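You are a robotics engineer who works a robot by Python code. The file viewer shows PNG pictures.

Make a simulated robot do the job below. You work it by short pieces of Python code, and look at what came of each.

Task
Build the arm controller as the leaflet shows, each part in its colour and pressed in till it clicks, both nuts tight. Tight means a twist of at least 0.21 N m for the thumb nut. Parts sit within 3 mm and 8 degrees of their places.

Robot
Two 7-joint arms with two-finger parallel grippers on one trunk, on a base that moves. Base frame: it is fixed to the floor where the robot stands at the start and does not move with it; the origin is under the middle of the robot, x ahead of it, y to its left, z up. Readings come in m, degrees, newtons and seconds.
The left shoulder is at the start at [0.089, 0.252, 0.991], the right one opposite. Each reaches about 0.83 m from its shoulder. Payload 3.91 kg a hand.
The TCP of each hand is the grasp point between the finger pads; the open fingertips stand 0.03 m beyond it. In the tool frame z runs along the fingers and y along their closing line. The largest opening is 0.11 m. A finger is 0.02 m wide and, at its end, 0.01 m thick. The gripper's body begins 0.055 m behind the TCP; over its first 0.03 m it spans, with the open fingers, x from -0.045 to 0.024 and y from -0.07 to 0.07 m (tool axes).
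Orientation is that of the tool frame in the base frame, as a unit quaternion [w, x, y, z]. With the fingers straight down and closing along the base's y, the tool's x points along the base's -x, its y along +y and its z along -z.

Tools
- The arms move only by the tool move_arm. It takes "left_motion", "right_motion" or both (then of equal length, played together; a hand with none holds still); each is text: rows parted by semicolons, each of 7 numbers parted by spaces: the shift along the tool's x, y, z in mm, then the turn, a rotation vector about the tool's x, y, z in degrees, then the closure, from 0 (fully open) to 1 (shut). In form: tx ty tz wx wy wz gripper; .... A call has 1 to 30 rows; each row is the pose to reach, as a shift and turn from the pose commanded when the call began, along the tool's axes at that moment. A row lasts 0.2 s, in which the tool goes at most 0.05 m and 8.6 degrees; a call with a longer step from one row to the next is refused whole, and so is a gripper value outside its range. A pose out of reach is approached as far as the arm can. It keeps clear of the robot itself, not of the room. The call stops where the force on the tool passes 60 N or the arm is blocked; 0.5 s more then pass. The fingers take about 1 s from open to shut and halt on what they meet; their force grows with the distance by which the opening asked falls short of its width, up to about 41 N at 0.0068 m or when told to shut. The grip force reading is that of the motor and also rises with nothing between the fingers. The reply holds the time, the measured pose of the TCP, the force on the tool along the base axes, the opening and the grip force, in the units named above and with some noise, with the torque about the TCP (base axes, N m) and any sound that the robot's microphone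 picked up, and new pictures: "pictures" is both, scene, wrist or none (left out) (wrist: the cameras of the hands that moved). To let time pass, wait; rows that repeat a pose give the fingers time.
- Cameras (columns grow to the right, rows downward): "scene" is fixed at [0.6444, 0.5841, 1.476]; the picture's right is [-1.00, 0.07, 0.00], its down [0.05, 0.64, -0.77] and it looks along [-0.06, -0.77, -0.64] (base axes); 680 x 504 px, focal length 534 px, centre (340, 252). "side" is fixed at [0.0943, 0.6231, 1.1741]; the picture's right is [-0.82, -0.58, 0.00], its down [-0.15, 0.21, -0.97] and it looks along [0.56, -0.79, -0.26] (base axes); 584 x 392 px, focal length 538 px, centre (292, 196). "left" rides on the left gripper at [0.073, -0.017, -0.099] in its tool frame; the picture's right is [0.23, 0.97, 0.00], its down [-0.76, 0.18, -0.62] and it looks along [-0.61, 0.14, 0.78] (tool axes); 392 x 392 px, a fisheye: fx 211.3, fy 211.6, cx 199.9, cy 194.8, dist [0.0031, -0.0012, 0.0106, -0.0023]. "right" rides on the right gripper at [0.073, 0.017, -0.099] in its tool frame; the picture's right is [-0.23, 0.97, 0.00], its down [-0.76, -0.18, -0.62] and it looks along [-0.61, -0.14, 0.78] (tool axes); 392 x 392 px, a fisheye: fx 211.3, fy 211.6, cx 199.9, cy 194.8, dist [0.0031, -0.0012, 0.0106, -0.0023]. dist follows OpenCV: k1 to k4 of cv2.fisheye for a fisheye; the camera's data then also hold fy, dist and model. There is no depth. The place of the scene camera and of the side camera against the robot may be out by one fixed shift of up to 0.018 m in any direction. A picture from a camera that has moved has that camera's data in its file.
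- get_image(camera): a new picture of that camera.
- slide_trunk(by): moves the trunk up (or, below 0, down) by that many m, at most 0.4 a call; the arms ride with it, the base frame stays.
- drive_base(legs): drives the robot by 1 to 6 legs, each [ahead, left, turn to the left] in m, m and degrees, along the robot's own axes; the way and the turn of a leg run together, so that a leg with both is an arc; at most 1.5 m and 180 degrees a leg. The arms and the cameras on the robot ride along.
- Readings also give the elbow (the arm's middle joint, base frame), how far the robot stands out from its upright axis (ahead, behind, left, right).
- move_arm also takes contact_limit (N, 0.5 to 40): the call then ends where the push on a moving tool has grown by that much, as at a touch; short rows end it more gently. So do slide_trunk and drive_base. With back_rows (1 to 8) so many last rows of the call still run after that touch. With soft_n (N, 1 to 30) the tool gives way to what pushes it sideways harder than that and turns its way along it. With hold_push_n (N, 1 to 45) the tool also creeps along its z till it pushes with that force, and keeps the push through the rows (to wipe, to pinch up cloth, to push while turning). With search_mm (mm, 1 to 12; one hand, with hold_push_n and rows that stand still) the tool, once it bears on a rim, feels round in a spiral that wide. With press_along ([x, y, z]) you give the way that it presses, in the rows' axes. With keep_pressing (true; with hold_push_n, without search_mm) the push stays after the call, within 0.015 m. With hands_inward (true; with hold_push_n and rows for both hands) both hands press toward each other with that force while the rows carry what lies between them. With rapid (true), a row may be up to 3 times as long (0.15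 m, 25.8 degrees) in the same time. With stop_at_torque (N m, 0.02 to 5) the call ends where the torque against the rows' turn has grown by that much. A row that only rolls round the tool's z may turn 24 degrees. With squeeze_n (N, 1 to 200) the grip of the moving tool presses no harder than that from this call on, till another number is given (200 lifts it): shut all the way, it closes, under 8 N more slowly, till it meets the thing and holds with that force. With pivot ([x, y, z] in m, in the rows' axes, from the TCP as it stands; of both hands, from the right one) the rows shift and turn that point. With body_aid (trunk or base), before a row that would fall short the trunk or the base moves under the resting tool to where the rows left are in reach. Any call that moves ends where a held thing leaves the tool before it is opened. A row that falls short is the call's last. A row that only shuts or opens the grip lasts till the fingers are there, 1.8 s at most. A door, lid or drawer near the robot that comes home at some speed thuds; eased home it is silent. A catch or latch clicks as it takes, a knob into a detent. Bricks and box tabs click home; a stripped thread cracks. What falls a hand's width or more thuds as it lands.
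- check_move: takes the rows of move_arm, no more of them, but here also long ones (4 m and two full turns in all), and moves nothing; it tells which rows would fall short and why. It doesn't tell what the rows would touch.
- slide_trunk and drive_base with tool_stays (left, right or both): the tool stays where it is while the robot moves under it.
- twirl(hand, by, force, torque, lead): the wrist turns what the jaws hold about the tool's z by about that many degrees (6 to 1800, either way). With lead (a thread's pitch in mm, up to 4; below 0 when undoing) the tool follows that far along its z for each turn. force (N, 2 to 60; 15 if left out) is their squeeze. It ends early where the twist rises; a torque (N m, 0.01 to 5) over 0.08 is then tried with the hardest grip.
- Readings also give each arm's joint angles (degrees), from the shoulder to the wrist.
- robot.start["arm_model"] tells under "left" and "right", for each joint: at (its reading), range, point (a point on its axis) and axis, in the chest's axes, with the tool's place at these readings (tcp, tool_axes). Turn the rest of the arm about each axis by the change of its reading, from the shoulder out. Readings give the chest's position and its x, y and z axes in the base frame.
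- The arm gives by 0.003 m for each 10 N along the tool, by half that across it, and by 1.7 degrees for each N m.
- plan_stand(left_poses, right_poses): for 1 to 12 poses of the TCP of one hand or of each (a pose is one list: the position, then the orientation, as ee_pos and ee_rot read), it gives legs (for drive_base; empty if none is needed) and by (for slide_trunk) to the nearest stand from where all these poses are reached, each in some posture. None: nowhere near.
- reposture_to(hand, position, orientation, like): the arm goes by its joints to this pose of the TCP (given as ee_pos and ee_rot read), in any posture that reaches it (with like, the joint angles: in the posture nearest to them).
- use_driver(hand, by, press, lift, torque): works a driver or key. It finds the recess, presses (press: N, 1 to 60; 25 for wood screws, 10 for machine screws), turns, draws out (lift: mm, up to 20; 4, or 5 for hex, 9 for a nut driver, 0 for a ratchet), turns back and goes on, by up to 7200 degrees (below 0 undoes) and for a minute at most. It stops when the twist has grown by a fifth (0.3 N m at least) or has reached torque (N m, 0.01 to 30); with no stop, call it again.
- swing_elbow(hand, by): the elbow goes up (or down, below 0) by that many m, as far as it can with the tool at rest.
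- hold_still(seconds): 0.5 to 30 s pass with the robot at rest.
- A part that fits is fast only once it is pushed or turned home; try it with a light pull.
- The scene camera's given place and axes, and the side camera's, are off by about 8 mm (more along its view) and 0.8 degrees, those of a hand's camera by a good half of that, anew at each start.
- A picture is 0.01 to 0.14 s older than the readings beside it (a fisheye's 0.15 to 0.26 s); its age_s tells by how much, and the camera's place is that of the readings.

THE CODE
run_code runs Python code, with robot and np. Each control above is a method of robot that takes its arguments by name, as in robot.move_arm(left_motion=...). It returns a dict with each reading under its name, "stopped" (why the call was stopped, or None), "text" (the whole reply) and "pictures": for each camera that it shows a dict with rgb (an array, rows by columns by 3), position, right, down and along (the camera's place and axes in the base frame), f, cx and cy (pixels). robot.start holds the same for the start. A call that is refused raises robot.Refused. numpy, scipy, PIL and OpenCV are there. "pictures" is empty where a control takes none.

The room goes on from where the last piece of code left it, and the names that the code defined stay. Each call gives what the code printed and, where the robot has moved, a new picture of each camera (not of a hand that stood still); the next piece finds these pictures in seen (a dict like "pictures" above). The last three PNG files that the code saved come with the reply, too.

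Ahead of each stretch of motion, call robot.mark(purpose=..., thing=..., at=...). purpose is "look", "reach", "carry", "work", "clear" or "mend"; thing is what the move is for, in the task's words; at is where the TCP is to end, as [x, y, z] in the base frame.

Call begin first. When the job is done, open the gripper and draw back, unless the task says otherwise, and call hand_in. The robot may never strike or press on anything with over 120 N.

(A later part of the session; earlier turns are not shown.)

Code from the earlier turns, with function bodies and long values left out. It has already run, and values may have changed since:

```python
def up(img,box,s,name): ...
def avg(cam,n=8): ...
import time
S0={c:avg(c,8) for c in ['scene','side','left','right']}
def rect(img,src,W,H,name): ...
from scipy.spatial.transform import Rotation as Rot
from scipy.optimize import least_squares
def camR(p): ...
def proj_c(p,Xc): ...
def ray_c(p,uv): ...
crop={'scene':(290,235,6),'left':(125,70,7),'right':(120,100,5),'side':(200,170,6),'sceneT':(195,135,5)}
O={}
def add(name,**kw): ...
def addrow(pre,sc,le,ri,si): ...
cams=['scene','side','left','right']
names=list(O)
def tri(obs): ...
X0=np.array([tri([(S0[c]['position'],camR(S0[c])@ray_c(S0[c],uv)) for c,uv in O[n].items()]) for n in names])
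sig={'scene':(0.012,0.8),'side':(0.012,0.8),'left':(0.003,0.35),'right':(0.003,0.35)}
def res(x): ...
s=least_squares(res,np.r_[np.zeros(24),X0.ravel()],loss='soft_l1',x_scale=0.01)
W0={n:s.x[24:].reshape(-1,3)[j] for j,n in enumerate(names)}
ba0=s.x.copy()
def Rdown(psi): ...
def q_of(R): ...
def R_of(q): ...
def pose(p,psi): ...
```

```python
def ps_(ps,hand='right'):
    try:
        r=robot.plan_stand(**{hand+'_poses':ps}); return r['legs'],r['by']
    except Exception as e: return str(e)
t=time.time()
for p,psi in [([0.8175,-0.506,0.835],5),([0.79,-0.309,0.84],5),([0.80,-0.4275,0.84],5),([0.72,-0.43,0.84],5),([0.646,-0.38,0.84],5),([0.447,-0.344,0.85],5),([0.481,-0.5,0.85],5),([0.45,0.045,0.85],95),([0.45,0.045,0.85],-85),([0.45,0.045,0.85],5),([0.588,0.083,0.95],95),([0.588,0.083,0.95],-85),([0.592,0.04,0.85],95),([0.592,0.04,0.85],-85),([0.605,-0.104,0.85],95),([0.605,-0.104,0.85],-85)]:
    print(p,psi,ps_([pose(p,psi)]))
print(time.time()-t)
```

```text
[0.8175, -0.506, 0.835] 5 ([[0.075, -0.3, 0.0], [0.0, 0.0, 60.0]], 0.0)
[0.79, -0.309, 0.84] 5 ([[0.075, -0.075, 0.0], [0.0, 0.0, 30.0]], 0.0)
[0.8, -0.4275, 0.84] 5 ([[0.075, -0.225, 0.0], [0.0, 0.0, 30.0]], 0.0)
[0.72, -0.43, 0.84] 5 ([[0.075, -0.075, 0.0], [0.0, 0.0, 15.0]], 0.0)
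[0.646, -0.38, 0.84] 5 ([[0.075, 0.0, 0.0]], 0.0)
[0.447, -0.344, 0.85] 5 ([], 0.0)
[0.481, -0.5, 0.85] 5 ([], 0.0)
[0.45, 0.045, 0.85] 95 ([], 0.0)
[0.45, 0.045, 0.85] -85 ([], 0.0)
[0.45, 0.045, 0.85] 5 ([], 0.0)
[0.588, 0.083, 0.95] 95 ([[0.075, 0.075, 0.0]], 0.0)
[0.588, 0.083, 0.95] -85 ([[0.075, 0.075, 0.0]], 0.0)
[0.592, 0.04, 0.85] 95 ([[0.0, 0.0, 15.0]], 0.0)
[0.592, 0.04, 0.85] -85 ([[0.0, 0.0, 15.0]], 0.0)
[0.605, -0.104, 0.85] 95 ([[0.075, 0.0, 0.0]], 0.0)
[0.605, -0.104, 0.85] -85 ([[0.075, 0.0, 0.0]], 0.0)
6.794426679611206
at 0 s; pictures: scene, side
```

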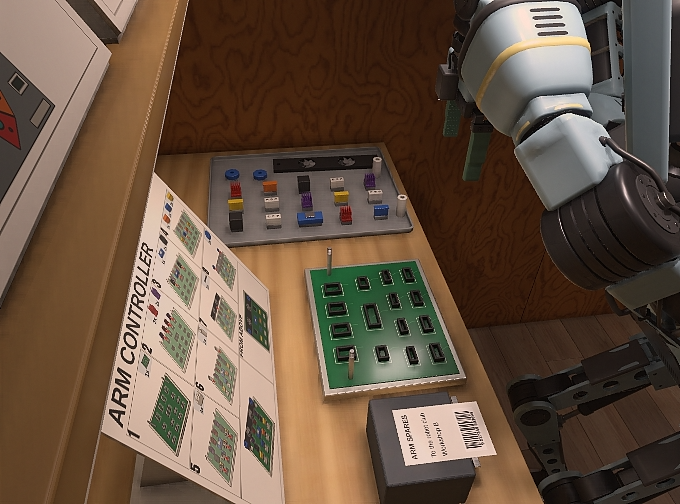

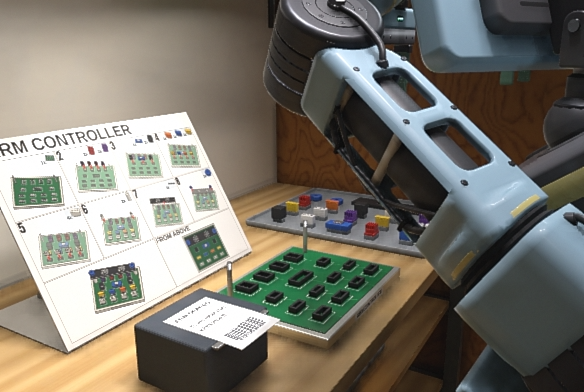

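```python
CAM0={}
for i,c in enumerate(cams):
    d=ba0[6*i:6*i+6]; CAM0[c]=(S0[c]['position']+d[:3],Rot.from_rotvec(d[3:]).as_matrix()@camR(S0[c]))
def onz(c,uv,z):
    t,R=CAM0[c]; d=R@ray_c(S0[c],uv); return t+d*(z-t[2])/d[2]
print('wall floor',[onz('right',uv,0) for uv in [(120,5),(140,55),(158,95)]],[onz('scene',uv,0) for uv in [(470,328),(570,319)]])
print('table edge',[onz('scene',uv,0.80) for uv in [(385,143),(440,262),(540,495),(165,154)]])
print('table edge L',[onz('left',uv,0.80) for uv in [(100,58),(215,68),(330,100)]])
print('feet scene',[onz('scene',uv,0.05) for uv in [(510,385),(512,415),(545,490)]])
print('feet left',[onz('left',uv,0.05) for uv in [(205,10),(260,26),(283,26)]])
print('feet right',[onz('right',uv,0.05) for uv in [(232,20),(262,25),(325,22)]])
up(S0['right']['rgb'],(60,0,392,200),4,'a.png')
up(S0['left']['rgb'],(60,0,392,200),4,'b.png')
up(S0['scene']['rgb'],(380,0,680,504),2.5,'c.png')
def rows_between(p0,R0,p1,R1,g=0):
    d=R0.T@(np.array(p1)-p0)*1000; w=Rot.from_matrix(R0.T@R1).as_rotvec(degrees=True)
    return ' '.join('%.2f'%v for v in list(d)+list(w)+[g])
p0=np.array(robot.start['right_ee_pos']);R0=R_of(robot.start['right_ee_rot'])
for p in [[0.646,-0.38,0.84],[0.72,-0.43,0.84],[0.8175,-0.506,0.835]]:
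    print(robot.check_move(right_motion=rows_between(p0,R0,p,Rdown(5)))['text'])
```

```text
wall floor [array([-0.1682, -0.734 ,  0.    ]), array([ 0.1671, -0.7139,  0.    ]), array([ 0.4325, -0.6874,  0.    ])] [array([ 0.0647, -0.7149,  0.    ]), array([-0.323 , -0.7389,  0.    ])]
table edge [array([ 0.4397, -0.6584,  0.8   ]), array([ 0.3937, -0.1871,  0.8   ]), array([0.3592, 0.2677, 0.8   ]), array([ 0.9955, -0.6266,  0.8   ])]
table edge L [array([ 0.3957, -0.2908,  0.8   ]), array([ 0.3805, -0.0531,  0.8   ]), array([0.3571, 0.218 , 0.8   ])]
feet scene [array([ 0.0163, -0.4245,  0.05  ]), array([ 0.044 , -0.3162,  0.05  ]), array([ 0.0261, -0.0824,  0.05  ])]
feet left [array([ 0.1197, -0.1191,  0.05  ]), array([0.1195, 0.1747, 0.05  ]), array([0.0694, 0.2936, 0.05  ])]
feet right [array([ 0.1086, -0.1842,  0.05  ]), array([ 0.1574, -0.0319,  0.05  ]), array([0.1512, 0.3528, 0.05  ])]
every row is in reach
right hand would fall short: row 1 (row 1: joint 2 at its end (1 is at the shoulder); short by 0.042 m and 0.0 degrees; no clear posture reaches the last pose from here; it does with the base 0.1 m ahead and 0.0 to the left; it does with the tool turned by [3.0, -30.0, 0.0] degrees about the base axes; with body_aid the robot looks for a place from which the rows are in reach)
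right hand would fall short: row 1 (row 1: joint 2 at its end (1 is at the shoulder); short by 0.179 m and 1.0 degrees; no clear posture reaches the last pose from here; it does with the base 0.2 m ahead and 0.0 to the left; with body_aid the robot looks for a place from which the rows are in reach)
at 0 s; pictures: scene, side, a.png, b.png, c.png
```

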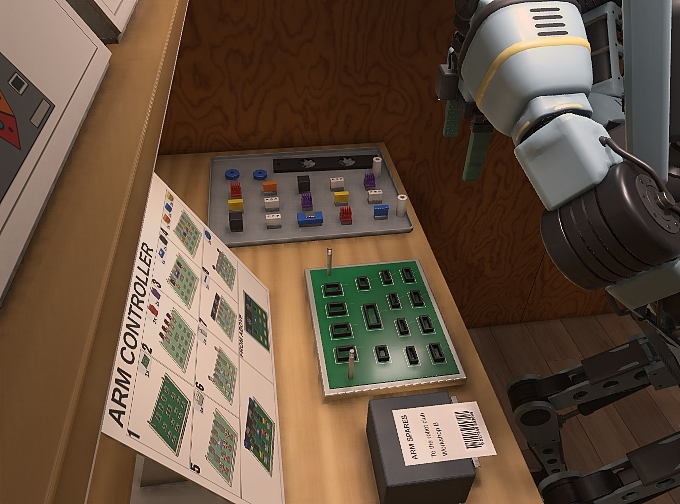

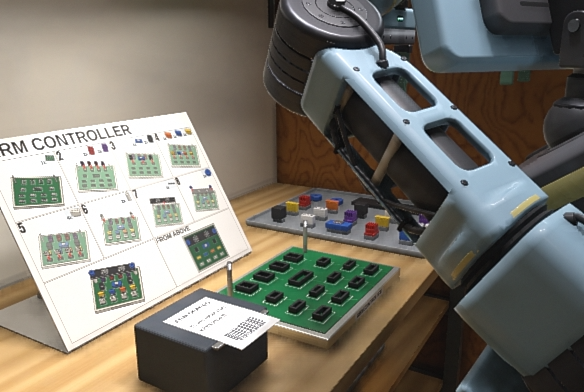

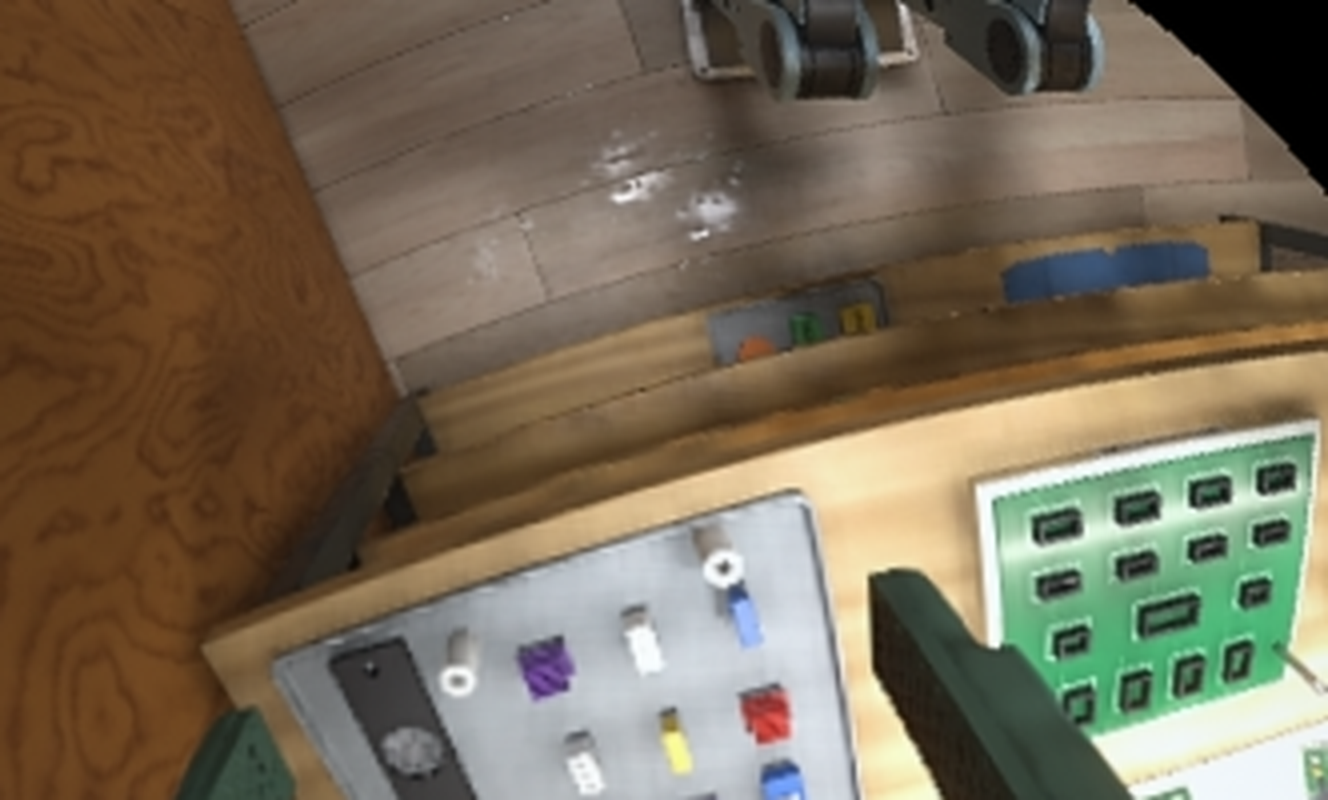

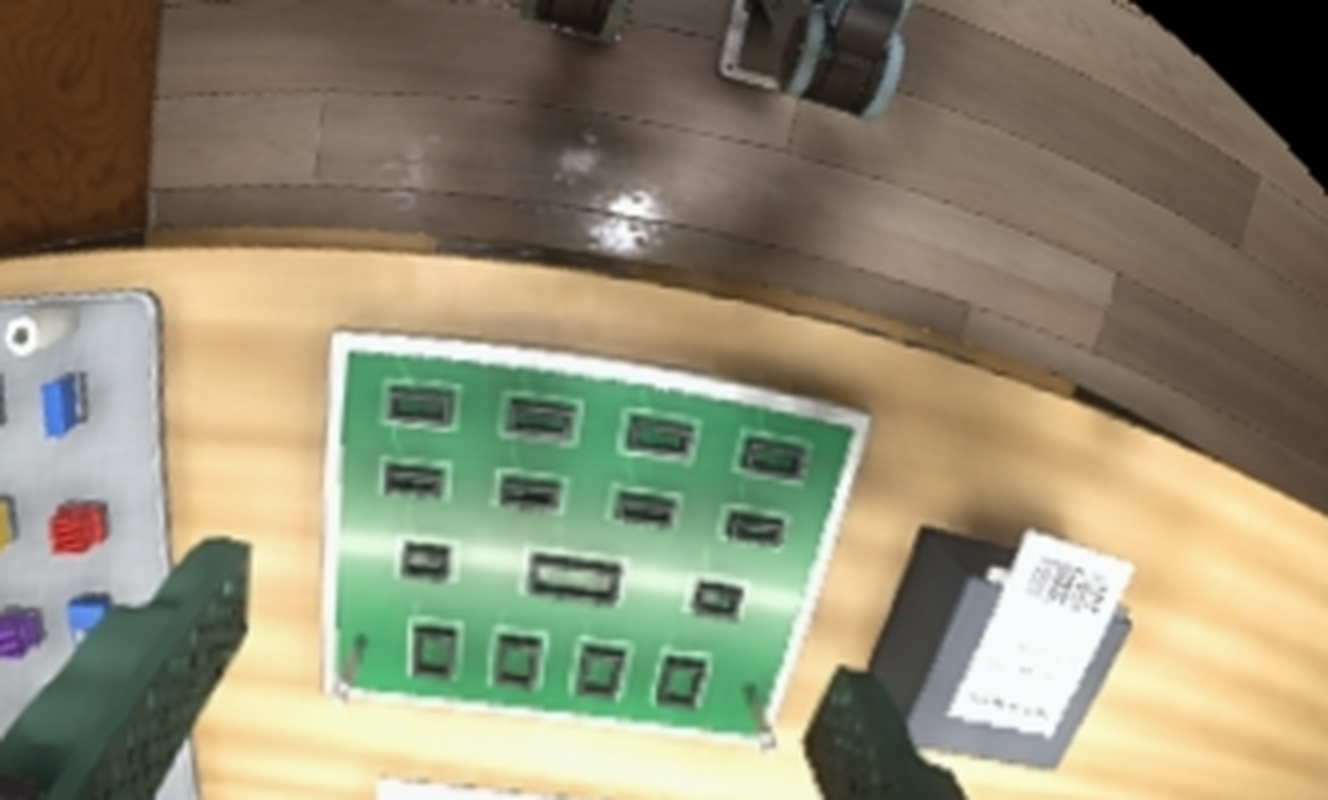

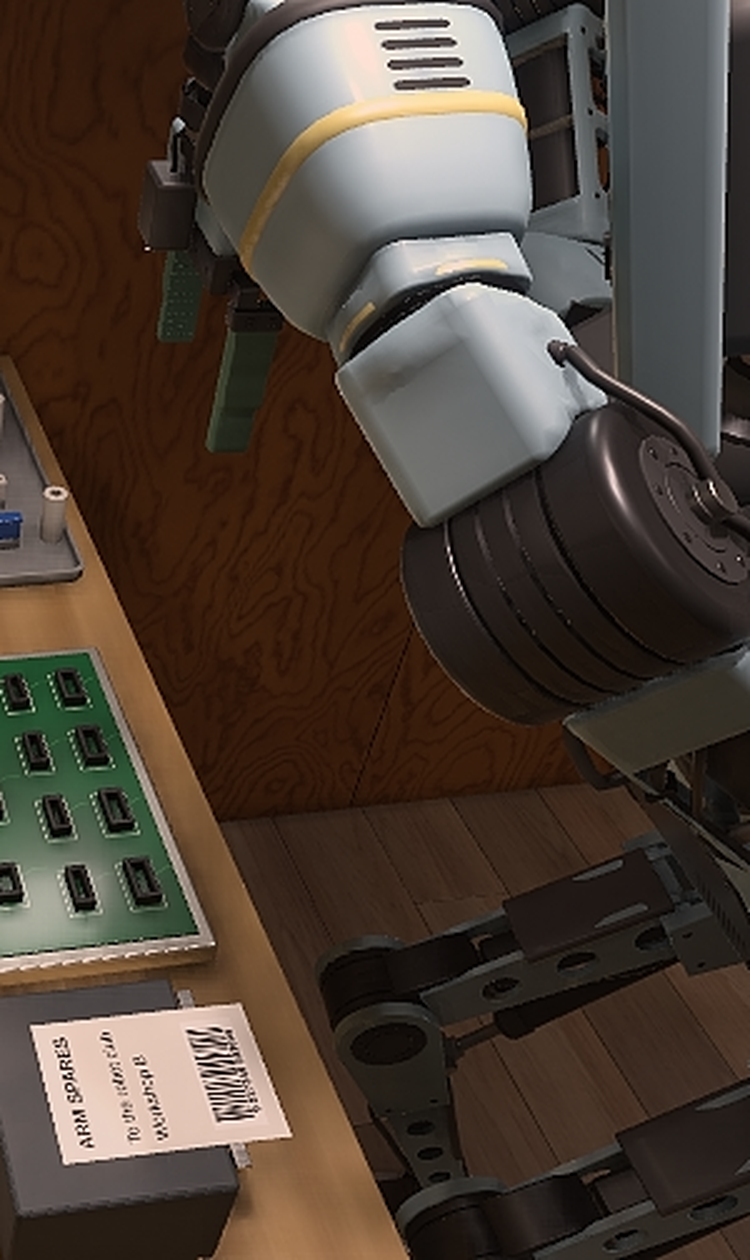

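```python
AM=robot.start['arm_model']
def fk(hand,q,chest_p,chest_R,allpts=False):
    m=AM[hand]; R=np.eye(3); t=np.zeros(3); pts=[];axs=[]
    for i in range(7):
        p=np.array(m['point'][i]); a=np.array(m['axis'][i]); a=a/np.linalg.norm(a)
        pts.append(chest_p+chest_R@(R@p+t)); axs.append(chest_R@R@a)
        Ri=Rot.from_rotvec(a*np.radians(q[i]-m['at'][i])).as_matrix()
        t=R@(p-Ri@p)+t; R=R@Ri
    P=chest_p+chest_R@(R@np.array(m['tcp'])+t); Rt=chest_R@R@np.array(m['tool_axes']).T
    return (P,Rt,np.array(pts),np.array(axs)) if allpts else (P,Rt)
cp=np.array(robot.start['chest position']); cR=np.array(robot.start['chest axes']).T
P_,R_,pts,_=fk('right',robot.start['right_joint angles'],cp,cR,True); print(P_,R_,pts)
print(np.linalg.norm(pts[3]-pts[1]),np.linalg.norm(pts[5]-pts[3]))
def tostand(p,psi,st):
    bx,by,th=st; Rz=Rot.from_euler('z',-th,degrees=True).as_matrix()
    return Rz@(np.array(p)-[bx,by,0])+[0.0026,-0.0004,0],psi-th
tray=[('nut2',[0.8175,-0.506,0.835]),('nut2u',[0.8175,-0.506,0.88]),('red2',[0.80,-0.4275,0.845]),('rel1',[0.79,-0.309,0.845]),('sp1',[0.447,-0.344,0.855]),('sp2',[0.481,-0.5,0.855]),('fuseB',[0.492,-0.334,0.845]),('pur2',[0.503,-0.454,0.845])]
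board=[('T3',[0.45,0.045,0.86]),('T0',[0.466,-0.134,0.86]),('S1u',[0.588,0.083,0.95]),('S0u',[0.609,-0.147,0.95]),('D3',[0.592,0.04,0.86]),('F0',[0.506,-0.131,0.86])]
t=time.time()
for st in [(0.12,-0.05,10),(0.15,0,5),(0.15,-0.05,5),(0.12,-0.08,20),(0.14,0.0,15),(0.15,-0.1,5)]:
    out=[]
    for n,p in tray:
        l,b=ps_([pose(*tostand(p,5,st))]); out.append(n+(':ok' if l==[] and b==0 else ':NO'))
    for n,p in board:
        for psi in (95,-85):
            l,b=ps_([pose(*tostand(p,psi,st))]); out.append(n+'/%d'%psi+(':ok' if l==[] and b==0 else ':NO'))
    print(st,[o for o in out if 'NO' in o],time.time()-t)
```

```text
[ 0.3235 -0.4004  1.1515] [[-1.      0.001   0.0008]
 [ 0.001   1.     -0.0007]
 [-0.0008 -0.0007 -1.    ]] [[ 0.0889 -0.1819  0.9899]
 [ 0.0889 -0.2519  0.9899]
 [ 0.0754 -0.3308  1.0495]
 [ 0.0683 -0.5073  1.2044]
 [ 0.1507 -0.4876  1.2625]
 [ 0.3233 -0.4002  1.3414]
 [ 0.3233 -0.4003  1.2865]]
0.3341712561540519 0.3086501735681863
(0.12, -0.05, 10) ['nut2:NO', 'nut2u:NO', 'red2:NO', 'rel1:NO', 'sp1:NO', 'fuseB:NO', 'S1u/95:NO', 'S1u/-85:NO'] 6.912351131439209
(0.15, 0, 5) ['nut2:NO', 'nut2u:NO', 'red2:NO', 'rel1:NO', 'sp1:NO', 'fuseB:NO', 'T0/95:NO', 'T0/-85:NO', 'S1u/95:NO', 'S1u/-85:NO'] 13.693959712982178
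(0.15, -0.05, 5) ['nut2:NO', 'nut2u:NO', 'red2:NO', 'rel1:NO', 'sp1:NO', 'fuseB:NO', 'S1u/95:NO', 'S1u/-85:NO', 'S0u/95:NO', 'S0u/-85:NO'] 20.378978729248047
(0.12, -0.08, 20) ['nut2:NO', 'nut2u:NO', 'red2:NO', 'sp1:NO', 'fuseB:NO', 'T0/95:NO', 'T0/-85:NO', 'S1u/95:NO', 'S1u/-85:NO'] 26.74524188041687
(0.14, 0.0, 15) ['nut2:NO', 'nut2u:NO', 'red2:NO', 'sp1:NO', 'fuseB:NO', 'T0/95:NO', 'T0/-85:NO', 'S1u/95:NO', 'S1u/-85:NO', 'F0/95:NO', 'F0/-85:NO'] 33.259318113327026
(0.15, -0.1, 5) ['nut2:NO', 'nut2u:NO', 'red2:NO', 'rel1:NO', 'sp1:NO', 'fuseB:NO', 'S1u/95:NO', 'S1u/-85:NO', 'S0u/95:NO', 'S0u/-85:NO'] 40.34034967422485
at 0 s; pictures: scene, side
```

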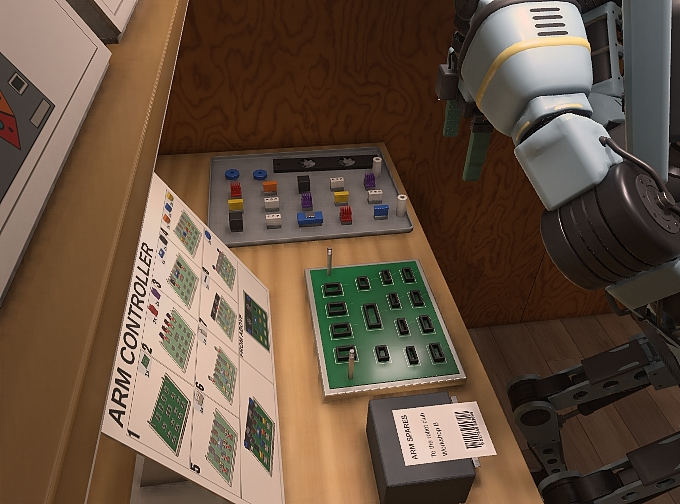

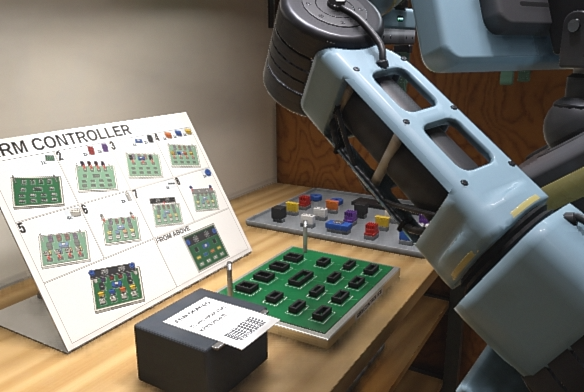

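```python
pL0=np.array(robot.start['left_ee_pos']);RL0=R_of(robot.start['left_ee_rot'])
def chk(poses,pl=[0.30,0.33,1.05],psil=0,verbose=False):
    rr=[rows_between(p0,R0,p0,R0)]+[rows_between(p0,R0,p,Rdown(psi)) for p,psi in poses]
    ll=[rows_between(pL0,RL0,pl,Rdown(psil))]*len(rr)
    try: return robot.check_move(right_motion=';'.join(rr),left_motion=';'.join(ll))['text']
    except Exception as e: return 'REF '+str(e)
t=time.time()
print(chk([([0.45,-0.35,0.95],5)]))
for y in (-0.5,-0.35,-0.25):
    for x in (0.25,0.3,0.35,0.6,0.64,0.68):
        print(x,y,chk([([0.45,-0.35,0.95],5),([x,y,0.9],5),([x,y,0.84],5)])[:200])
print(time.time()-t)
```

```text
left hand would fall short: row 1, 2 (row 1: the arm would meet the robot's body; short by 0.304 m and 0.0 degrees; another posture of the arm reaches the last pose; with body_aid the robot looks for a place from which the rows are in reach)
0.25 -0.5 left hand would fall short: row 1, 2, 3, 4 (row 1: the arm would meet the robot's body; short by 0.304 m and 0.0 degrees; another posture of the arm reaches the last pose; with body_aid the robot look
0.3 -0.5 left hand would fall short: row 1, 2, 3, 4 (row 1: the arm would meet the robot's body; short by 0.304 m and 0.0 degrees; another posture of the arm reaches the last pose; with body_aid the robot look
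0.35 -0.5 left hand would fall short: row 1, 2, 3, 4 (row 1: the arm would meet the robot's body; short by 0.304 m and 0.0 degrees; another posture of the arm reaches the last pose; with body_aid the robot look
0.6 -0.5 left hand would fall short: row 1, 2, 3, 4 (row 1: the arm would meet the robot's body; short by 0.304 m and 0.0 degrees; another posture of the arm reaches the last pose; with body_aid the robot look
0.64 -0.5 left hand would fall short: row 1, 2, 3, 4 (row 1: the arm would meet the robot's body; short by 0.304 m and 0.0 degrees; another posture of the arm reaches the last pose; with body_aid the robot look
0.68 -0.5 left hand would fall short: row 1, 2, 3, 4 (row 1: the arm would meet the robot's body; short by 0.304 m and 0.0 degrees; another posture of the arm reaches the last pose; with body_aid the robot look
0.25 -0.35 left hand would fall short: row 1, 2, 3, 4 (row 1: the arm would meet the robot's body; short by 0.304 m and 0.0 degrees; another posture of the arm reaches the last pose; with body_aid the robot look
0.3 -0.35 left hand would fall short: row 1, 2, 3, 4 (row 1: the arm would meet the robot's body; short by 0.304 m and 0.0 degrees; another posture of the arm reaches the last pose; with body_aid the robot look
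0.35 -0.35 left hand would fall short: row 1, 2, 3, 4 (row 1: the arm would meet the robot's body; short by 0.304 m and 0.0 degrees; another posture of the arm reaches the last pose; with body_aid the robot look
0.6 -0.35 left hand would fall short: row 1, 2, 3, 4 (row 1: the arm would meet the robot's body; short by 0.304 m and 0.0 degrees; another posture of the arm reaches the last pose; with body_aid the robot look
0.64 -0.35 left hand would fall short: row 1, 2, 3, 4 (row 1: the arm would meet the robot's body; short by 0.304 m and 0.0 degrees; another posture of the arm reaches the last pose; with body_aid the robot look
0.68 -0.35 left hand would fall short: row 1, 2, 3, 4 (row 1: the arm would meet the robot's body; short by 0.304 m and 0.0 degrees; another posture of the arm reaches the last pose; with body_aid the robot look
0.25 -0.25 left hand would fall short: row 1, 2, 3, 4 (row 1: the arm would meet the robot's body; short by 0.304 m and 0.0 degrees; another posture of the arm reaches the last pose; with body_aid the robot look
0.3 -0.25 left hand would fall short: row 1, 2, 3, 4 (row 1: the arm would meet the robot's body; short by 0.304 m and 0.0 degrees; another posture of the arm reaches the last pose; with body_aid the robot look
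0.35 -0.25 left hand would fall short: row 1, 2, 3, 4 (row 1: the arm would meet the robot's body; short by 0.304 m and 0.0 degrees; another posture of the arm reaches the last pose; with body_aid the robot look
0.6 -0.25 left hand would fall short: row 1, 2, 3, 4 (row 1: the arm would meet the robot's body; short by 0.304 m and 0.0 degrees; another posture of the arm reaches the last pose; with body_aid the robot look
0.64 -0.25 left hand would fall short: row 1, 2, 3, 4 (row 1: the arm would meet the robot's body; short by 0.304 m and 0.0 degrees; another posture of the arm reaches the last pose; with body_aid the robot look
0.68 -0.25 left hand would fall short: row 1, 2, 3, 4 (row 1: the arm would meet the robot's body; short by 0.304 m and 0.0 degrees; another posture of the arm reaches the last pose; with body_aid the robot look
24.614037036895752
at 0 s; pictures: scene, side
```

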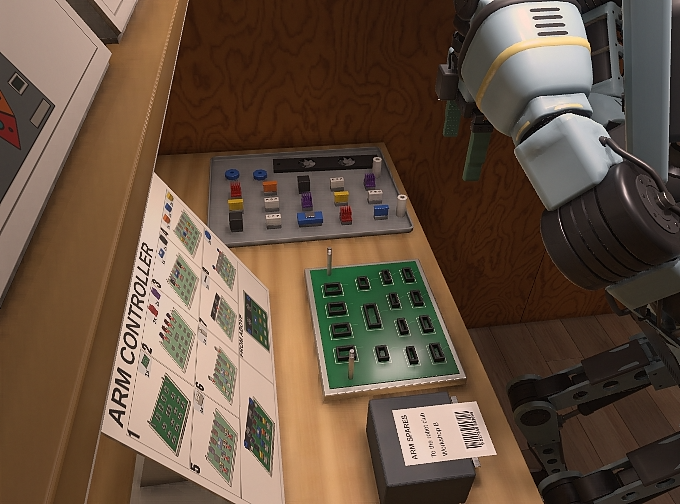

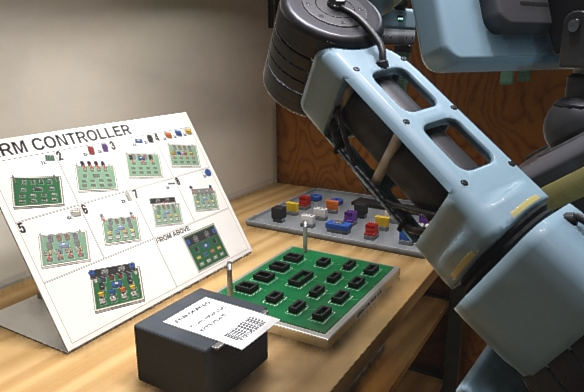

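```python
def chkL(poses):
    ll=[rows_between(pL0,RL0,p,Rdown(psi)) for p,psi in poses]
    try: return robot.check_move(left_motion=';'.join(ll))['text']
    except Exception as e: return 'REF '+str(e)
for ps in [[([0.45,0.33,1.05],0)],[([0.45,0.33,1.0],30)],[([0.46,0.05,1.03],0),([0.42,0.35,1.0],0)],[([0.46,0.05,1.03],0),([0.42,0.35,1.0],0),([0.25,0.45,0.95],0)],[([0.46,0.05,1.03],0),([0.42,0.35,1.0],20),([0.25,0.5,0.85],40)],[([0.46,0.05,1.03],0),([0.42,0.35,1.0],-20),([0.25,0.5,0.85],-40)],[([0.46,0.05,1.03],0),([0.42,0.35,1.0],0),([0.15,0.45,0.8],0)]]:
    print(ps,chkL(ps))
```

```text
[([0.45, 0.33, 1.05], 0)] every row is in reach
[([0.45, 0.33, 1.0], 30)] every row is in reach
[([0.46, 0.05, 1.03], 0), ([0.42, 0.35, 1.0], 0)] every row is in reach
[([0.46, 0.05, 1.03], 0), ([0.42, 0.35, 1.0], 0), ([0.25, 0.45, 0.95], 0)] left hand would fall short: row 3 (row 3: joint 1, 6 at its end (1 is at the shoulder); short by 0.097 m and 0.0 degrees; another posture of the arm reaches the last pose; with body_aid the robot looks for a place from which the rows are in reach)
[([0.46, 0.05, 1.03], 0), ([0.42, 0.35, 1.0], 20), ([0.25, 0.5, 0.85], 40)] every row is in reach
[([0.46, 0.05, 1.03], 0), ([0.42, 0.35, 1.0], -20), ([0.25, 0.5, 0.85], -40)] left hand would fall short: row 3 (row 3: joint 7 at its end (1 is at the shoulder); short by 0.124 m and 9.0 degrees; another posture of the arm reaches the last pose; with body_aid the robot looks for a place from which the rows are in reach)
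[([0.46, 0.05, 1.03], 0), ([0.42, 0.35, 1.0], 0), ([0.15, 0.45, 0.8], 0)] left hand would fall short: row 3 (row 3: joint 4 at its end (1 is at the shoulder); short by 0.158 m and 0.0 degrees; the last pose is in reach with the trunk moved by -0.15 m; with body_aid the robot looks for a place from which the rows are in reach)
at 0 s; pictures: scene, side
```

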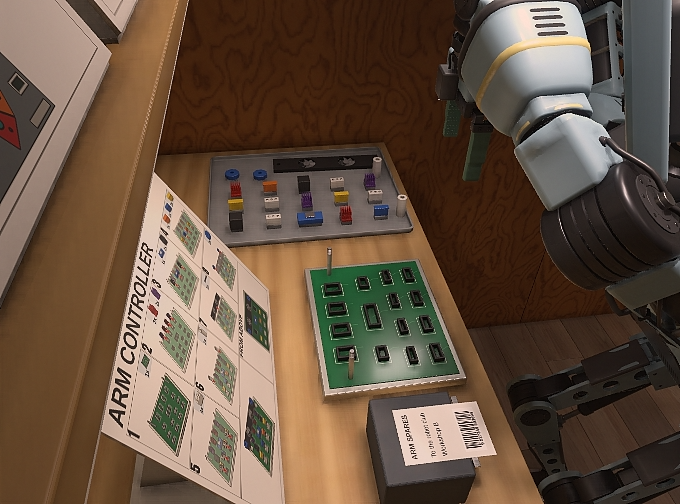

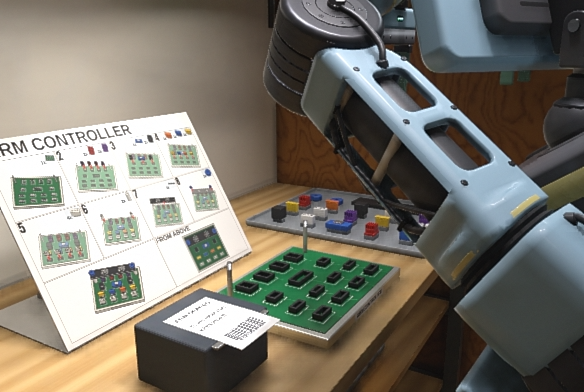

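```python
def chk(poses,pl=[0.45,0.33,1.0],psil=30,verbose=False):
    rr=[rows_between(p0,R0,p0,R0)]+[rows_between(p0,R0,p,Rdown(psi)) for p,psi in poses]
    ll=[rows_between(pL0,RL0,pl,Rdown(psil))]*len(rr)
    try: return robot.check_move(right_motion=';'.join(rr),left_motion=';'.join(ll))['text']
    except Exception as e: return 'REF '+str(e)
t=time.time()
print(chk([([0.45,-0.35,0.95],5)]))
for y in (-0.5,-0.35,-0.25):
    for x in (0.28,0.32,0.36,0.6,0.64,0.68):
        print(x,y,chk([([0.45,-0.35,0.95],5),([x,y,0.9],5),([x,y,0.84],5)])[:200])
for psi in (95,-85,5):
  for y in (-0.1,0.05,0.15):
    for x in (0.3,0.35,0.45,0.52):
        print(psi,x,y,chk([([0.45,-0.35,0.95],5),([x,y,0.92],psi),([x,y,0.85],psi)])[:200])
print(time.time()-t)
```

```text
houlder); short by 0.048 m and 0.0 degrees; the last pose is in reach with the trunk moved by -0.2 m; with body_aid the r
0.32 -0.25 right hand would fall short: row 3, 4 (row 3: joint 4 at its end (1 is at the shoulder); short by 0.006 m and 0.0 degrees; the last pose is in reach with the trunk moved by -0.15 m; with body_aid the 
0.36 -0.25 every row is in reach
0.6 -0.25 every row is in reach
0.64 -0.25 every row is in reach
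0.68 -0.25 right hand would fall short: row 3, 4 (row 3: joint 2 at its end (1 is at the shoulder); short by 0.039 m and 0.0 degrees; another posture of the arm reaches the last pose; with body_aid the robot loo
95 0.3 -0.1 right hand would fall short: row 3, 4 (row 3: joint 2 at its end (1 is at the shoulder); short by 0.005 m and 2.0 degrees; another posture of the arm reaches the last pose; with body_aid the robot loo
95 0.35 -0.1 every row is in reach
95 0.45 -0.1 right hand would fall short: row 3, 4 (row 3: joint 2 at its end (1 is at the shoulder); short by 0.013 m and 4.0 degrees; another posture of the arm reaches the last pose; with body_aid the robot loo
95 0.52 -0.1 right hand would fall short: row 3, 4 (row 3: joint 2 at its end (1 is at the shoulder); short by 0.037 m and 13.0 degrees; another posture of the arm reaches the last pose; with body_aid the robot lo
95 0.3 0.05 right hand would fall short: row 3, 4 (row 3: joint 2 at its end (1 is at the shoulder); short by 0.161 m and 34.0 degrees; another posture of the arm reaches the last pose; with body_aid the robot lo
95 0.35 0.05 right hand would fall short: row 3, 4 (row 3: joint 2 at its end (1 is at the shoulder); short by 0.157 m and 35.0 degrees; another posture of the arm reaches the last pose; with body_aid the robot lo
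95 0.45 0.05 right hand would fall short: row 3, 4 (row 3: joint 2 at its end (1 is at the shoulder); short by 0.164 m and 37.0 degrees; another posture of the arm reaches the last pose; with body_aid the robot lo
95 0.52 0.05 right hand would fall short: row 3, 4 (row 3: joint 2 at its end (1 is at the shoulder); short by 0.181 m and 40.0 degrees; another posture of the arm reaches the last pose; with body_aid the robot lo
95 0.3 0.15 right hand would fall short: row 3, 4 (row 3: joint 2 at its end (1 is at the shoulder); short by 0.263 m and 45.0 degrees; the last pose is in reach with the trunk moved by 0.05 m; with body_aid the 
95 0.35 0.15 right hand would fall short: row 3, 4 (row 3: joint 2 at its end (1 is at the shoulder); short by 0.259 m and 46.0 degrees; another posture of the arm reaches the last pose; with body_aid the robot lo
95 0.45 0.15 right hand would fall short: row 3, 4 (row 3: joint 2 at its end (1 is at the shoulder); short by 0.265 m and 47.0 degrees; another posture of the arm reaches the last pose; with body_aid the robot lo
95 0.52 0.15 right hand would fall short: row 3, 4 (row 3: joint 2 at its end (1 is at the shoulder); short by 0.279 m and 49.0 degrees; no clear posture reaches the last pose from here; it does with the base 0.1 
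-85 0.3 -0.1 right hand would fall short: row 3, 4 (row 3: joint 2, 7 at its end (1 is at the shoulder); short by 0.017 m and 5.0 degrees; another posture of the arm reaches the last pose; with body_aid the robot 
-85 0.35 -0.1 right hand would fall short: row 3, 4 (row 3: joint 2, 7 at its end (1 is at the shoulder); short by 0.008 m and 2.0 degrees; another posture of the arm reaches the last pose; with body_aid the robot 
-85 0.45 -0.1 right hand would fall short: row 3, 4 (row 3: joint 2 at its end (1 is at the shoulder); short by 0.013 m and 4.0 degrees; another posture of the arm reaches the last pose; with body_aid the robot loo
-85 0.52 -0.1 right hand would fall short: row 3, 4 (row 3: joint 2 at its end (1 is at the shoulder); short by 0.037 m and 12.0 degrees; another posture of the arm reaches the last pose; with body_aid the robot lo
-85 0.3 0.05 right hand would fall short: row 3, 4 (row 3: joint 2 at its end (1 is at the shoulder); short by 0.161 m and 34.0 degrees; another posture of the arm reaches the last pose; with body_aid the robot lo
-85 0.35 0.05 right hand would fall short: row 3, 4 (row 3: joint 2 at its end (1 is at the shoulder); short by 0.157 m and 34.0 degrees; another posture of the arm reaches the last pose; with body_aid the robot lo
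-85 0.45 0.05 right hand would fall short: row 3, 4 (row 3: joint 2 at its end (1 is at the shoulder); short by 0.164 m and 37.0 degrees; another posture of the arm reaches the last pose; with body_aid the robot lo
-85 0.52 0.05 right hand would fall short: row 3, 4 (row 3: joint 2 at its end (1 is at the shoulder); short by 0.181 m and 40.0 degrees; another posture of the arm reaches the last pose; with body_aid the robot lo
-85 0.3 0.15 right hand would fall short: row 3, 4 (row 3: joint 2 at its end (1 is at the shoulder); short by 0.263 m and 45.0 degrees; the last pose is in reach with the trunk moved by 0.05 m; with body_aid the 
-85 0.35 0.15 right hand would fall short: row 3, 4 (row 3: joint 2 at its end (1 is at the shoulder); short by 0.259 m and 45.0 degrees; another posture of the arm reaches the last pose; with body_aid the robot lo
-85 0.45 0.15 right hand would fall short: row 3, 4 (row 3: joint 2 at its end (1 is at the shoulder); short by 0.265 m and 47.0 degrees; another posture of the arm reaches the last pose; with body_aid the robot lo
-85 0.52 0.15 right hand would fall short: row 3, 4 (row 3: joint 2 at its end (1 is at the shoulder); short by 0.278 m and 49.0 degrees; no clear posture reaches the last pose from here; it does with the base 0.1 
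5 0.3 -0.1 right hand would fall short: row 3, 4 (row 3: the arm would meet the robot's body; short by 0.077 m and 0.0 degrees; another posture of the arm reaches the last pose; with body_aid the robot looks for
5 0.35 -0.1 every row is in reach
5 0.45 -0.1 right hand would fall short: row 3, 4 (row 3: joint 2 at its end (1 is at the shoulder); short by 0.013 m and 1.0 degrees; another posture of the arm reaches the last pose; with body_aid the robot loo
5 0.52 -0.1 right hand would fall short: row 3, 4 (row 3: joint 2 at its end (1 is at the shoulder); short by 0.038 m and 0.0 degrees; another posture of the arm reaches the last pose; with body_aid the robot loo
5 0.3 0.05 right hand would fall short: row 3, 4 (row 3: joint 2 at its end (1 is at the shoulder); short by 0.161 m and 0.0 degrees; another posture of the arm reaches the last pose; with body_aid the robot loo
5 0.35 0.05 right hand would fall short: row 3, 4 (row 3: joint 2 at its end (1 is at the shoulder); short by 0.157 m and 0.0 degrees; another posture of the arm reaches the last pose; with body_aid the robot loo
5 0.45 0.05 right hand would fall short: row 3, 4 (row 3: joint 2 at its end (1 is at the shoulder); short by 0.165 m and 0.0 degrees; another posture of the arm reaches the last pose; with body_aid the robot loo
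5 0.52 0.05 right hand would fall short: row 3, 4 (row 3: joint 2 at its end (1 is at the shoulder); short by 0.181 m and 0.0 degrees; another posture of the arm reaches the last pose; with body_aid the robot loo
5 0.3 0.15 right hand would fall short: row 3, 4 (row 3: joint 2 at its end (1 is at the shoulder); short by 0.263 m and 0.0 degrees; the last pose is in reach with the trunk moved by 0.05 m; with body_aid the r
5 0.35 0.15 right hand would fall short: row 3, 4 (row 3: joint 2 at its end (1 is at the shoulder); short by 0.259 m and 0.0 degrees; another posture of the arm reaches the last pose; with body_aid the robot loo
5 0.45 0.15 right hand would fall short: row 3, 4 (row 3: joint 2 at its end (1 is at the shoulder); short by 0.265 m and 1.0 degrees; another posture of the arm reaches the last pose; with body_aid the robot loo
5 0.52 0.15 right hand would fall short: row 3, 4 (row 3: joint 2 at its end (1 is at the shoulder); short by 0.278 m and 0.0 degrees; no clear posture reaches the last pose from here; it does with the base 0.1 m
31.942899703979492
at 0 s; pictures: scene, side
```

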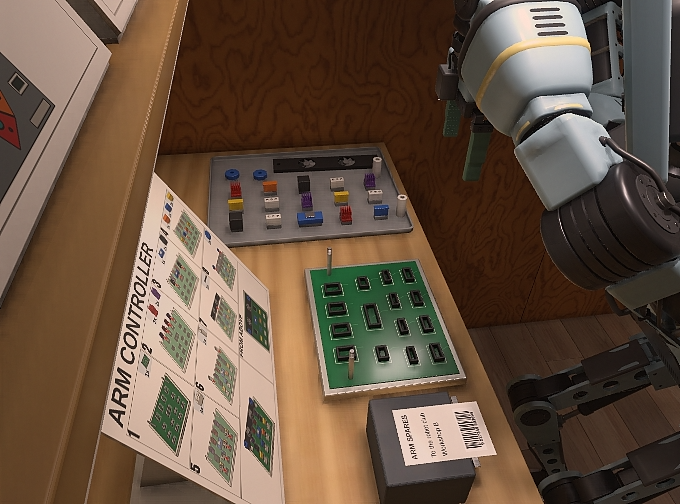

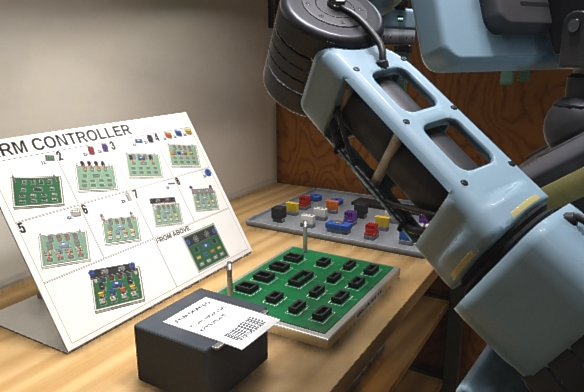

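```python
def ik(hand,p,R,q0,cp_,cR_,elbow_z=None,wreg=0.0,iters=60):
    lo,hi=np.array(AM[hand]['range']).T; q=np.array(q0,float); mid=(lo+hi)/2; half=(hi-lo)/2
    for it in range(iters):
        P,Rt,pts,axs=fk(hand,q,cp_,cR_,True)
        e=np.r_[np.array(p)-P,0.3*Rot.from_matrix(R@Rt.T).as_rotvec()]
        J=np.vstack([np.cross(axs,P-pts).T,0.3*axs.T])
        Jp=J.T@np.linalg.inv(J@J.T+1e-4*np.eye(6)); dq=Jp@e
        if wreg and it<iters-8:
            g=-((q-mid)/half)**5/half*100*wreg; dq+=(np.eye(7)-np.linalg.pinv(J)@J)@np.clip(g,-.2,.2)
        dq=np.degrees(dq); m=np.abs(dq).max()
        if m>15: dq*=15/m
        q=np.clip(q+dq,lo,hi)
        if not wreg and np.linalg.norm(e)<1e-4: break
    P,Rt,pts,axs=fk(hand,q,cp_,cR_,True)
    err=np.linalg.norm(np.r_[np.array(p)-P,0.3*Rot.from_matrix(R@Rt.T).as_rotvec()])
    return q,err,pts[3],np.minimum(q-lo,hi-q).min()
rng=np.random.default_rng(0)
lo,hi=np.array(AM['right']['range']).T
def sols(p,psi,n=30,hand='right'):
    out=[]
    for i in range(n):
        q,e,el,m=ik(hand,p,Rdown(psi),rng.uniform(lo,hi),cp,cR,wreg=0.3,iters=80)
        if e<1e-3 and not any(np.abs(q-o[0]).max()<12 for o in out): out.append((q,el,m))
    return out
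t=time.time()
for p,psi in [([0.45,-0.33,0.85],5),([0.66,-0.45,0.84],5),([0.33,-0.3,0.85],5),([0.45,0.05,0.85],95),([0.45,0.05,0.85],-85),([0.32,-0.1,0.85],95),([0.32,-0.1,0.85],-85),([0.45,0.12,0.95],95)]:
    print(p,psi)
    for q,el,m in sols(p,psi,16): print('   ',q.round(0),el.round(2),round(m))
print(time.time()-t)
```

```text
[0.45, -0.33, 0.85] 5
    [  -7.  119.   43.  120.  -74.   77. -137.] [ 0.23 -0.53  1.1 ] 24
    [ 128.   69.  -83.  120.  -85.   97. -133.] [ 0.24 -0.55  1.  ] 18
    [ -7. 119.  43. 120. 106. -76.  43.] [ 0.23 -0.53  1.11] 24
[0.66, -0.45, 0.84] 5
    [-38. 139.  63.  50. 110. -85.   0.] [ 0.35 -0.45  1.05] 8
    [119.  -2.  63.  50. 114. 105. 132.] [ 0.42 -0.27  0.96] 10
[0.33, -0.3, 0.85] 5
[0.45, 0.05, 0.85] 95
    [135.   6. -91.  96.  99. -89.  -5.] [ 0.42 -0.26  1.04] 26
[0.45, 0.05, 0.85] -85
    [137.   6. -93.  96. -80.  87.  -6.] [ 0.42 -0.26  1.05] 28
[0.32, -0.1, 0.85] 95
    [136.  32. -87. 139. 101. -89.  12.] [ 0.38 -0.4   1.04] 5
[0.32, -0.1, 0.85] -85
    [ 132.   32.  -84.  139.  100.  -92. -167.] [ 0.39 -0.4   1.02] 5
    [136.  32. -88. 139. -79.  88.  12.] [ 0.38 -0.4   1.04] 5
[0.45, 0.12, 0.95] 95
    [152.  -7. -94.  77. -63.  89. 168.] [ 0.38 -0.18  1.13] 4
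    [145.  -7. -85.  77. 108. -96. -10.] [ 0.4  -0.18  1.1 ] 16
7.560821771621704
at 0 s; pictures: none, as the robot has not moved
```

```python
from scipy.spatial.transform import Slerp
ST={'r':robot.start}   # latest readings
LOG=[]
def upd(r):
    ST['r']=r; return r
def cur(hand):
    r=ST['r']; return np.array(r[hand+'_ee_pos']),R_of(r[hand+'_ee_rot'])
def yaw_of(R): return np.degrees(np.arctan2(-R[0,1],R[1,1]))
def tilt_of(R): return np.degrees(np.array([R[0,2],R[1,2]]))
def show(r,hand='right'):
    p=np.array(r[hand+'_ee_pos']);R=R_of(r[hand+'_ee_rot'])
    print('t',r['clock'],'stop',r['stopped'],'p',p,'yaw %.2f'%yaw_of(R),'tilt',tilt_of(R).round(2),'F',r[hand+'_wrist_force'],'M',r[hand+'_moment'],'w',r[hand+'_width'],'gf',r[hand+'_gripper_force'])
    print('   q',r[hand+'_joint angles'],'elb',r[hand+'_elbow'],'chest',r['chest position'])
    known=('clock','left_','right_','trunk travel','robot x','stands out','chest ')
    for l in r['text'].split('\n'):
        if not l.startswith(known): print('   >>',l)
def plan_rows(pA,RA,gA,keys,vmax=0.045,wmax=8.0,blend=0.03,acc=0.3,hold=0):
    # keys: list of (pos,R,grip). Rounded corners, eased ends.
    K=[(np.array(pA,float),RA,gA)]+[(np.array(p,float),R,g) for p,R,g in keys]
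    V=np.array([np.r_[p,np.degrees(Rot.from_matrix(R@RA.T).as_rotvec()),g] for p,R,g in K])
    pts=[V[0]]
    for i in range(1,len(V)):
        if i<len(V)-1 and blend>0:
            a=V[i]-V[i-1];b=V[i+1]-V[i]; la=np.linalg.norm(a[:3])+1e-9;lb=np.linalg.norm(b[:3])+1e-9
            A=V[i]-a*min(0.5,blend/la);B=V[i]+b*min(0.5,blend/lb)
            for s in np.linspace(0,1,12): pts.append((1-s)**2*A+2*s*(1-s)*V[i]+s*s*B)
        else: pts.append(V[i])
    pts=np.array(pts); d=np.diff(pts,axis=0)
    c=np.maximum(np.maximum(np.linalg.norm(d[:,:3],axis=1)/vmax,np.linalg.norm(d[:,3:6],axis=1)/wmax),np.abs(d[:,6])/0.25)+1e-9
    S=np.r_[0,np.cumsum(c)];L=S[-1]
    n=1
    while True:
        v=np.minimum(1,np.minimum(np.arange(1,n+1),np.arange(n,0,-1))*acc)
        if v.sum()>=L: break
        n+=1
    ss=np.cumsum(v)/v.sum()*L
    out=[]
    for s in ss:
        x=np.array([np.interp(s,S,pts[:,k]) for k in range(7)])
        out.append((x[:3],Rot.from_rotvec(np.radians(x[3:6])).as_matrix()@RA,x[6]))
    out+= [out[-1]]*hold
    return out
def fmt_rows(pA,RA,rows):
    o=[]
    for p,R,g in rows:
        d=RA.T@(p-pA)*1000; w=Rot.from_matrix(RA.T@R).as_rotvec(degrees=True)
        o.append(' '.join('%.2f'%v for v in list(d)+list(w))+' %.4f'%np.clip(g,0,1))
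    return ';'.join(o)
GR={'left':0.0,'right':0.0}
def go(hand,keys,check=False,pictures='none',vmax=0.045,blend=0.03,hold=0,wmax=8.0,**kw):
    pA,RA=cur(hand)
    rows=plan_rows(pA,RA,GR[hand],keys,vmax=vmax,blend=blend,hold=hold,wmax=wmax)
    txt=fmt_rows(pA,RA,rows)
    if check: return len(rows),robot.check_move(**{hand+'_motion':txt})['text']
    r=robot.move_arm(**{hand+'_motion':txt},pictures=pictures,**kw); GR[hand]=rows[-1][2]; upd(r); LOG.append(r); return r
keys=[([0.45,0.12,1.03],Rdown(10),0),([0.41,0.36,0.98],Rdown(25),0)]
print(go('left',keys,check=True,blend=0.1))
robot.mark(purpose='clear',thing='left hand away from the board',at=[0.41,0.36,0.98])
r=go('left',keys,blend=0.1); show(r,'left')
r=upd(robot.slide_trunk(by=0.10)); print(r['text'])
```

```text
(13, 'every row is in reach')
t 3.1 stop None p [0.4095 0.3608 0.9816] yaw 25.07 tilt [ 0.27 -0.17] F [0.3, 0.5, 0.2] M [-0.01, -0.01, 0.04] w 0.1103 gf 0.1
   q [143.4, 71.9, -76.2, 118.0, -69.8, 113.2, -103.9] elb [0.2125, 0.5595, 1.0385] chest [0.0732, 0.0007, 1.0045]
   >> left joints allow a turn about the tool's z of: [60.0, -280.0]
clock: 4.9
left_ee_pos: [0.4108, 0.3592, 1.0785]
left_ee_rot: [0.002, -0.217, 0.976, -0.002]
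left_wrist_force: [0.4, 0.4, 0.6]
left_moment: [0.03, -0.01, -0.02]
left_width: 0.1103
left_gripper_force: 0.1
left_joint angles: [135.0, 68.9, -72.4, 114.0, -71.4, 115.2, -104.8]
left_elbow: [0.2119, 0.5511, 1.1301]
right_ee_pos: [0.324, -0.4009, 1.2515]
right_ee_rot: [0.0, -0.001, 1.0, 0.0]
right_wrist_force: [1.4, 0.3, 0.1]
right_moment: [0.0, 0.05, 0.0]
right_width: 0.1101
right_gripper_force: 0.2
right_joint angles: [40.0, 129.5, 25.9, 98.9, 138.5, -111.8, 25.1]
right_elbow: [0.0647, -0.4981, 1.3066]
trunk travel left (down, up): [-0.35, 0.164]
robot x, y, heading: [0.0026, -0.0004, 0.1]
stands out: [0.463, 0.307, 0.625, 0.579]
chest position: [0.0571, 0.0003, 1.0944]
chest axes: [[0.8581, 0.0, -0.5135], [0.0, 1.0, 0.0], [0.5135, 0.0, 0.8581]]
at 5 s; pictures: scene, right, left, side
```

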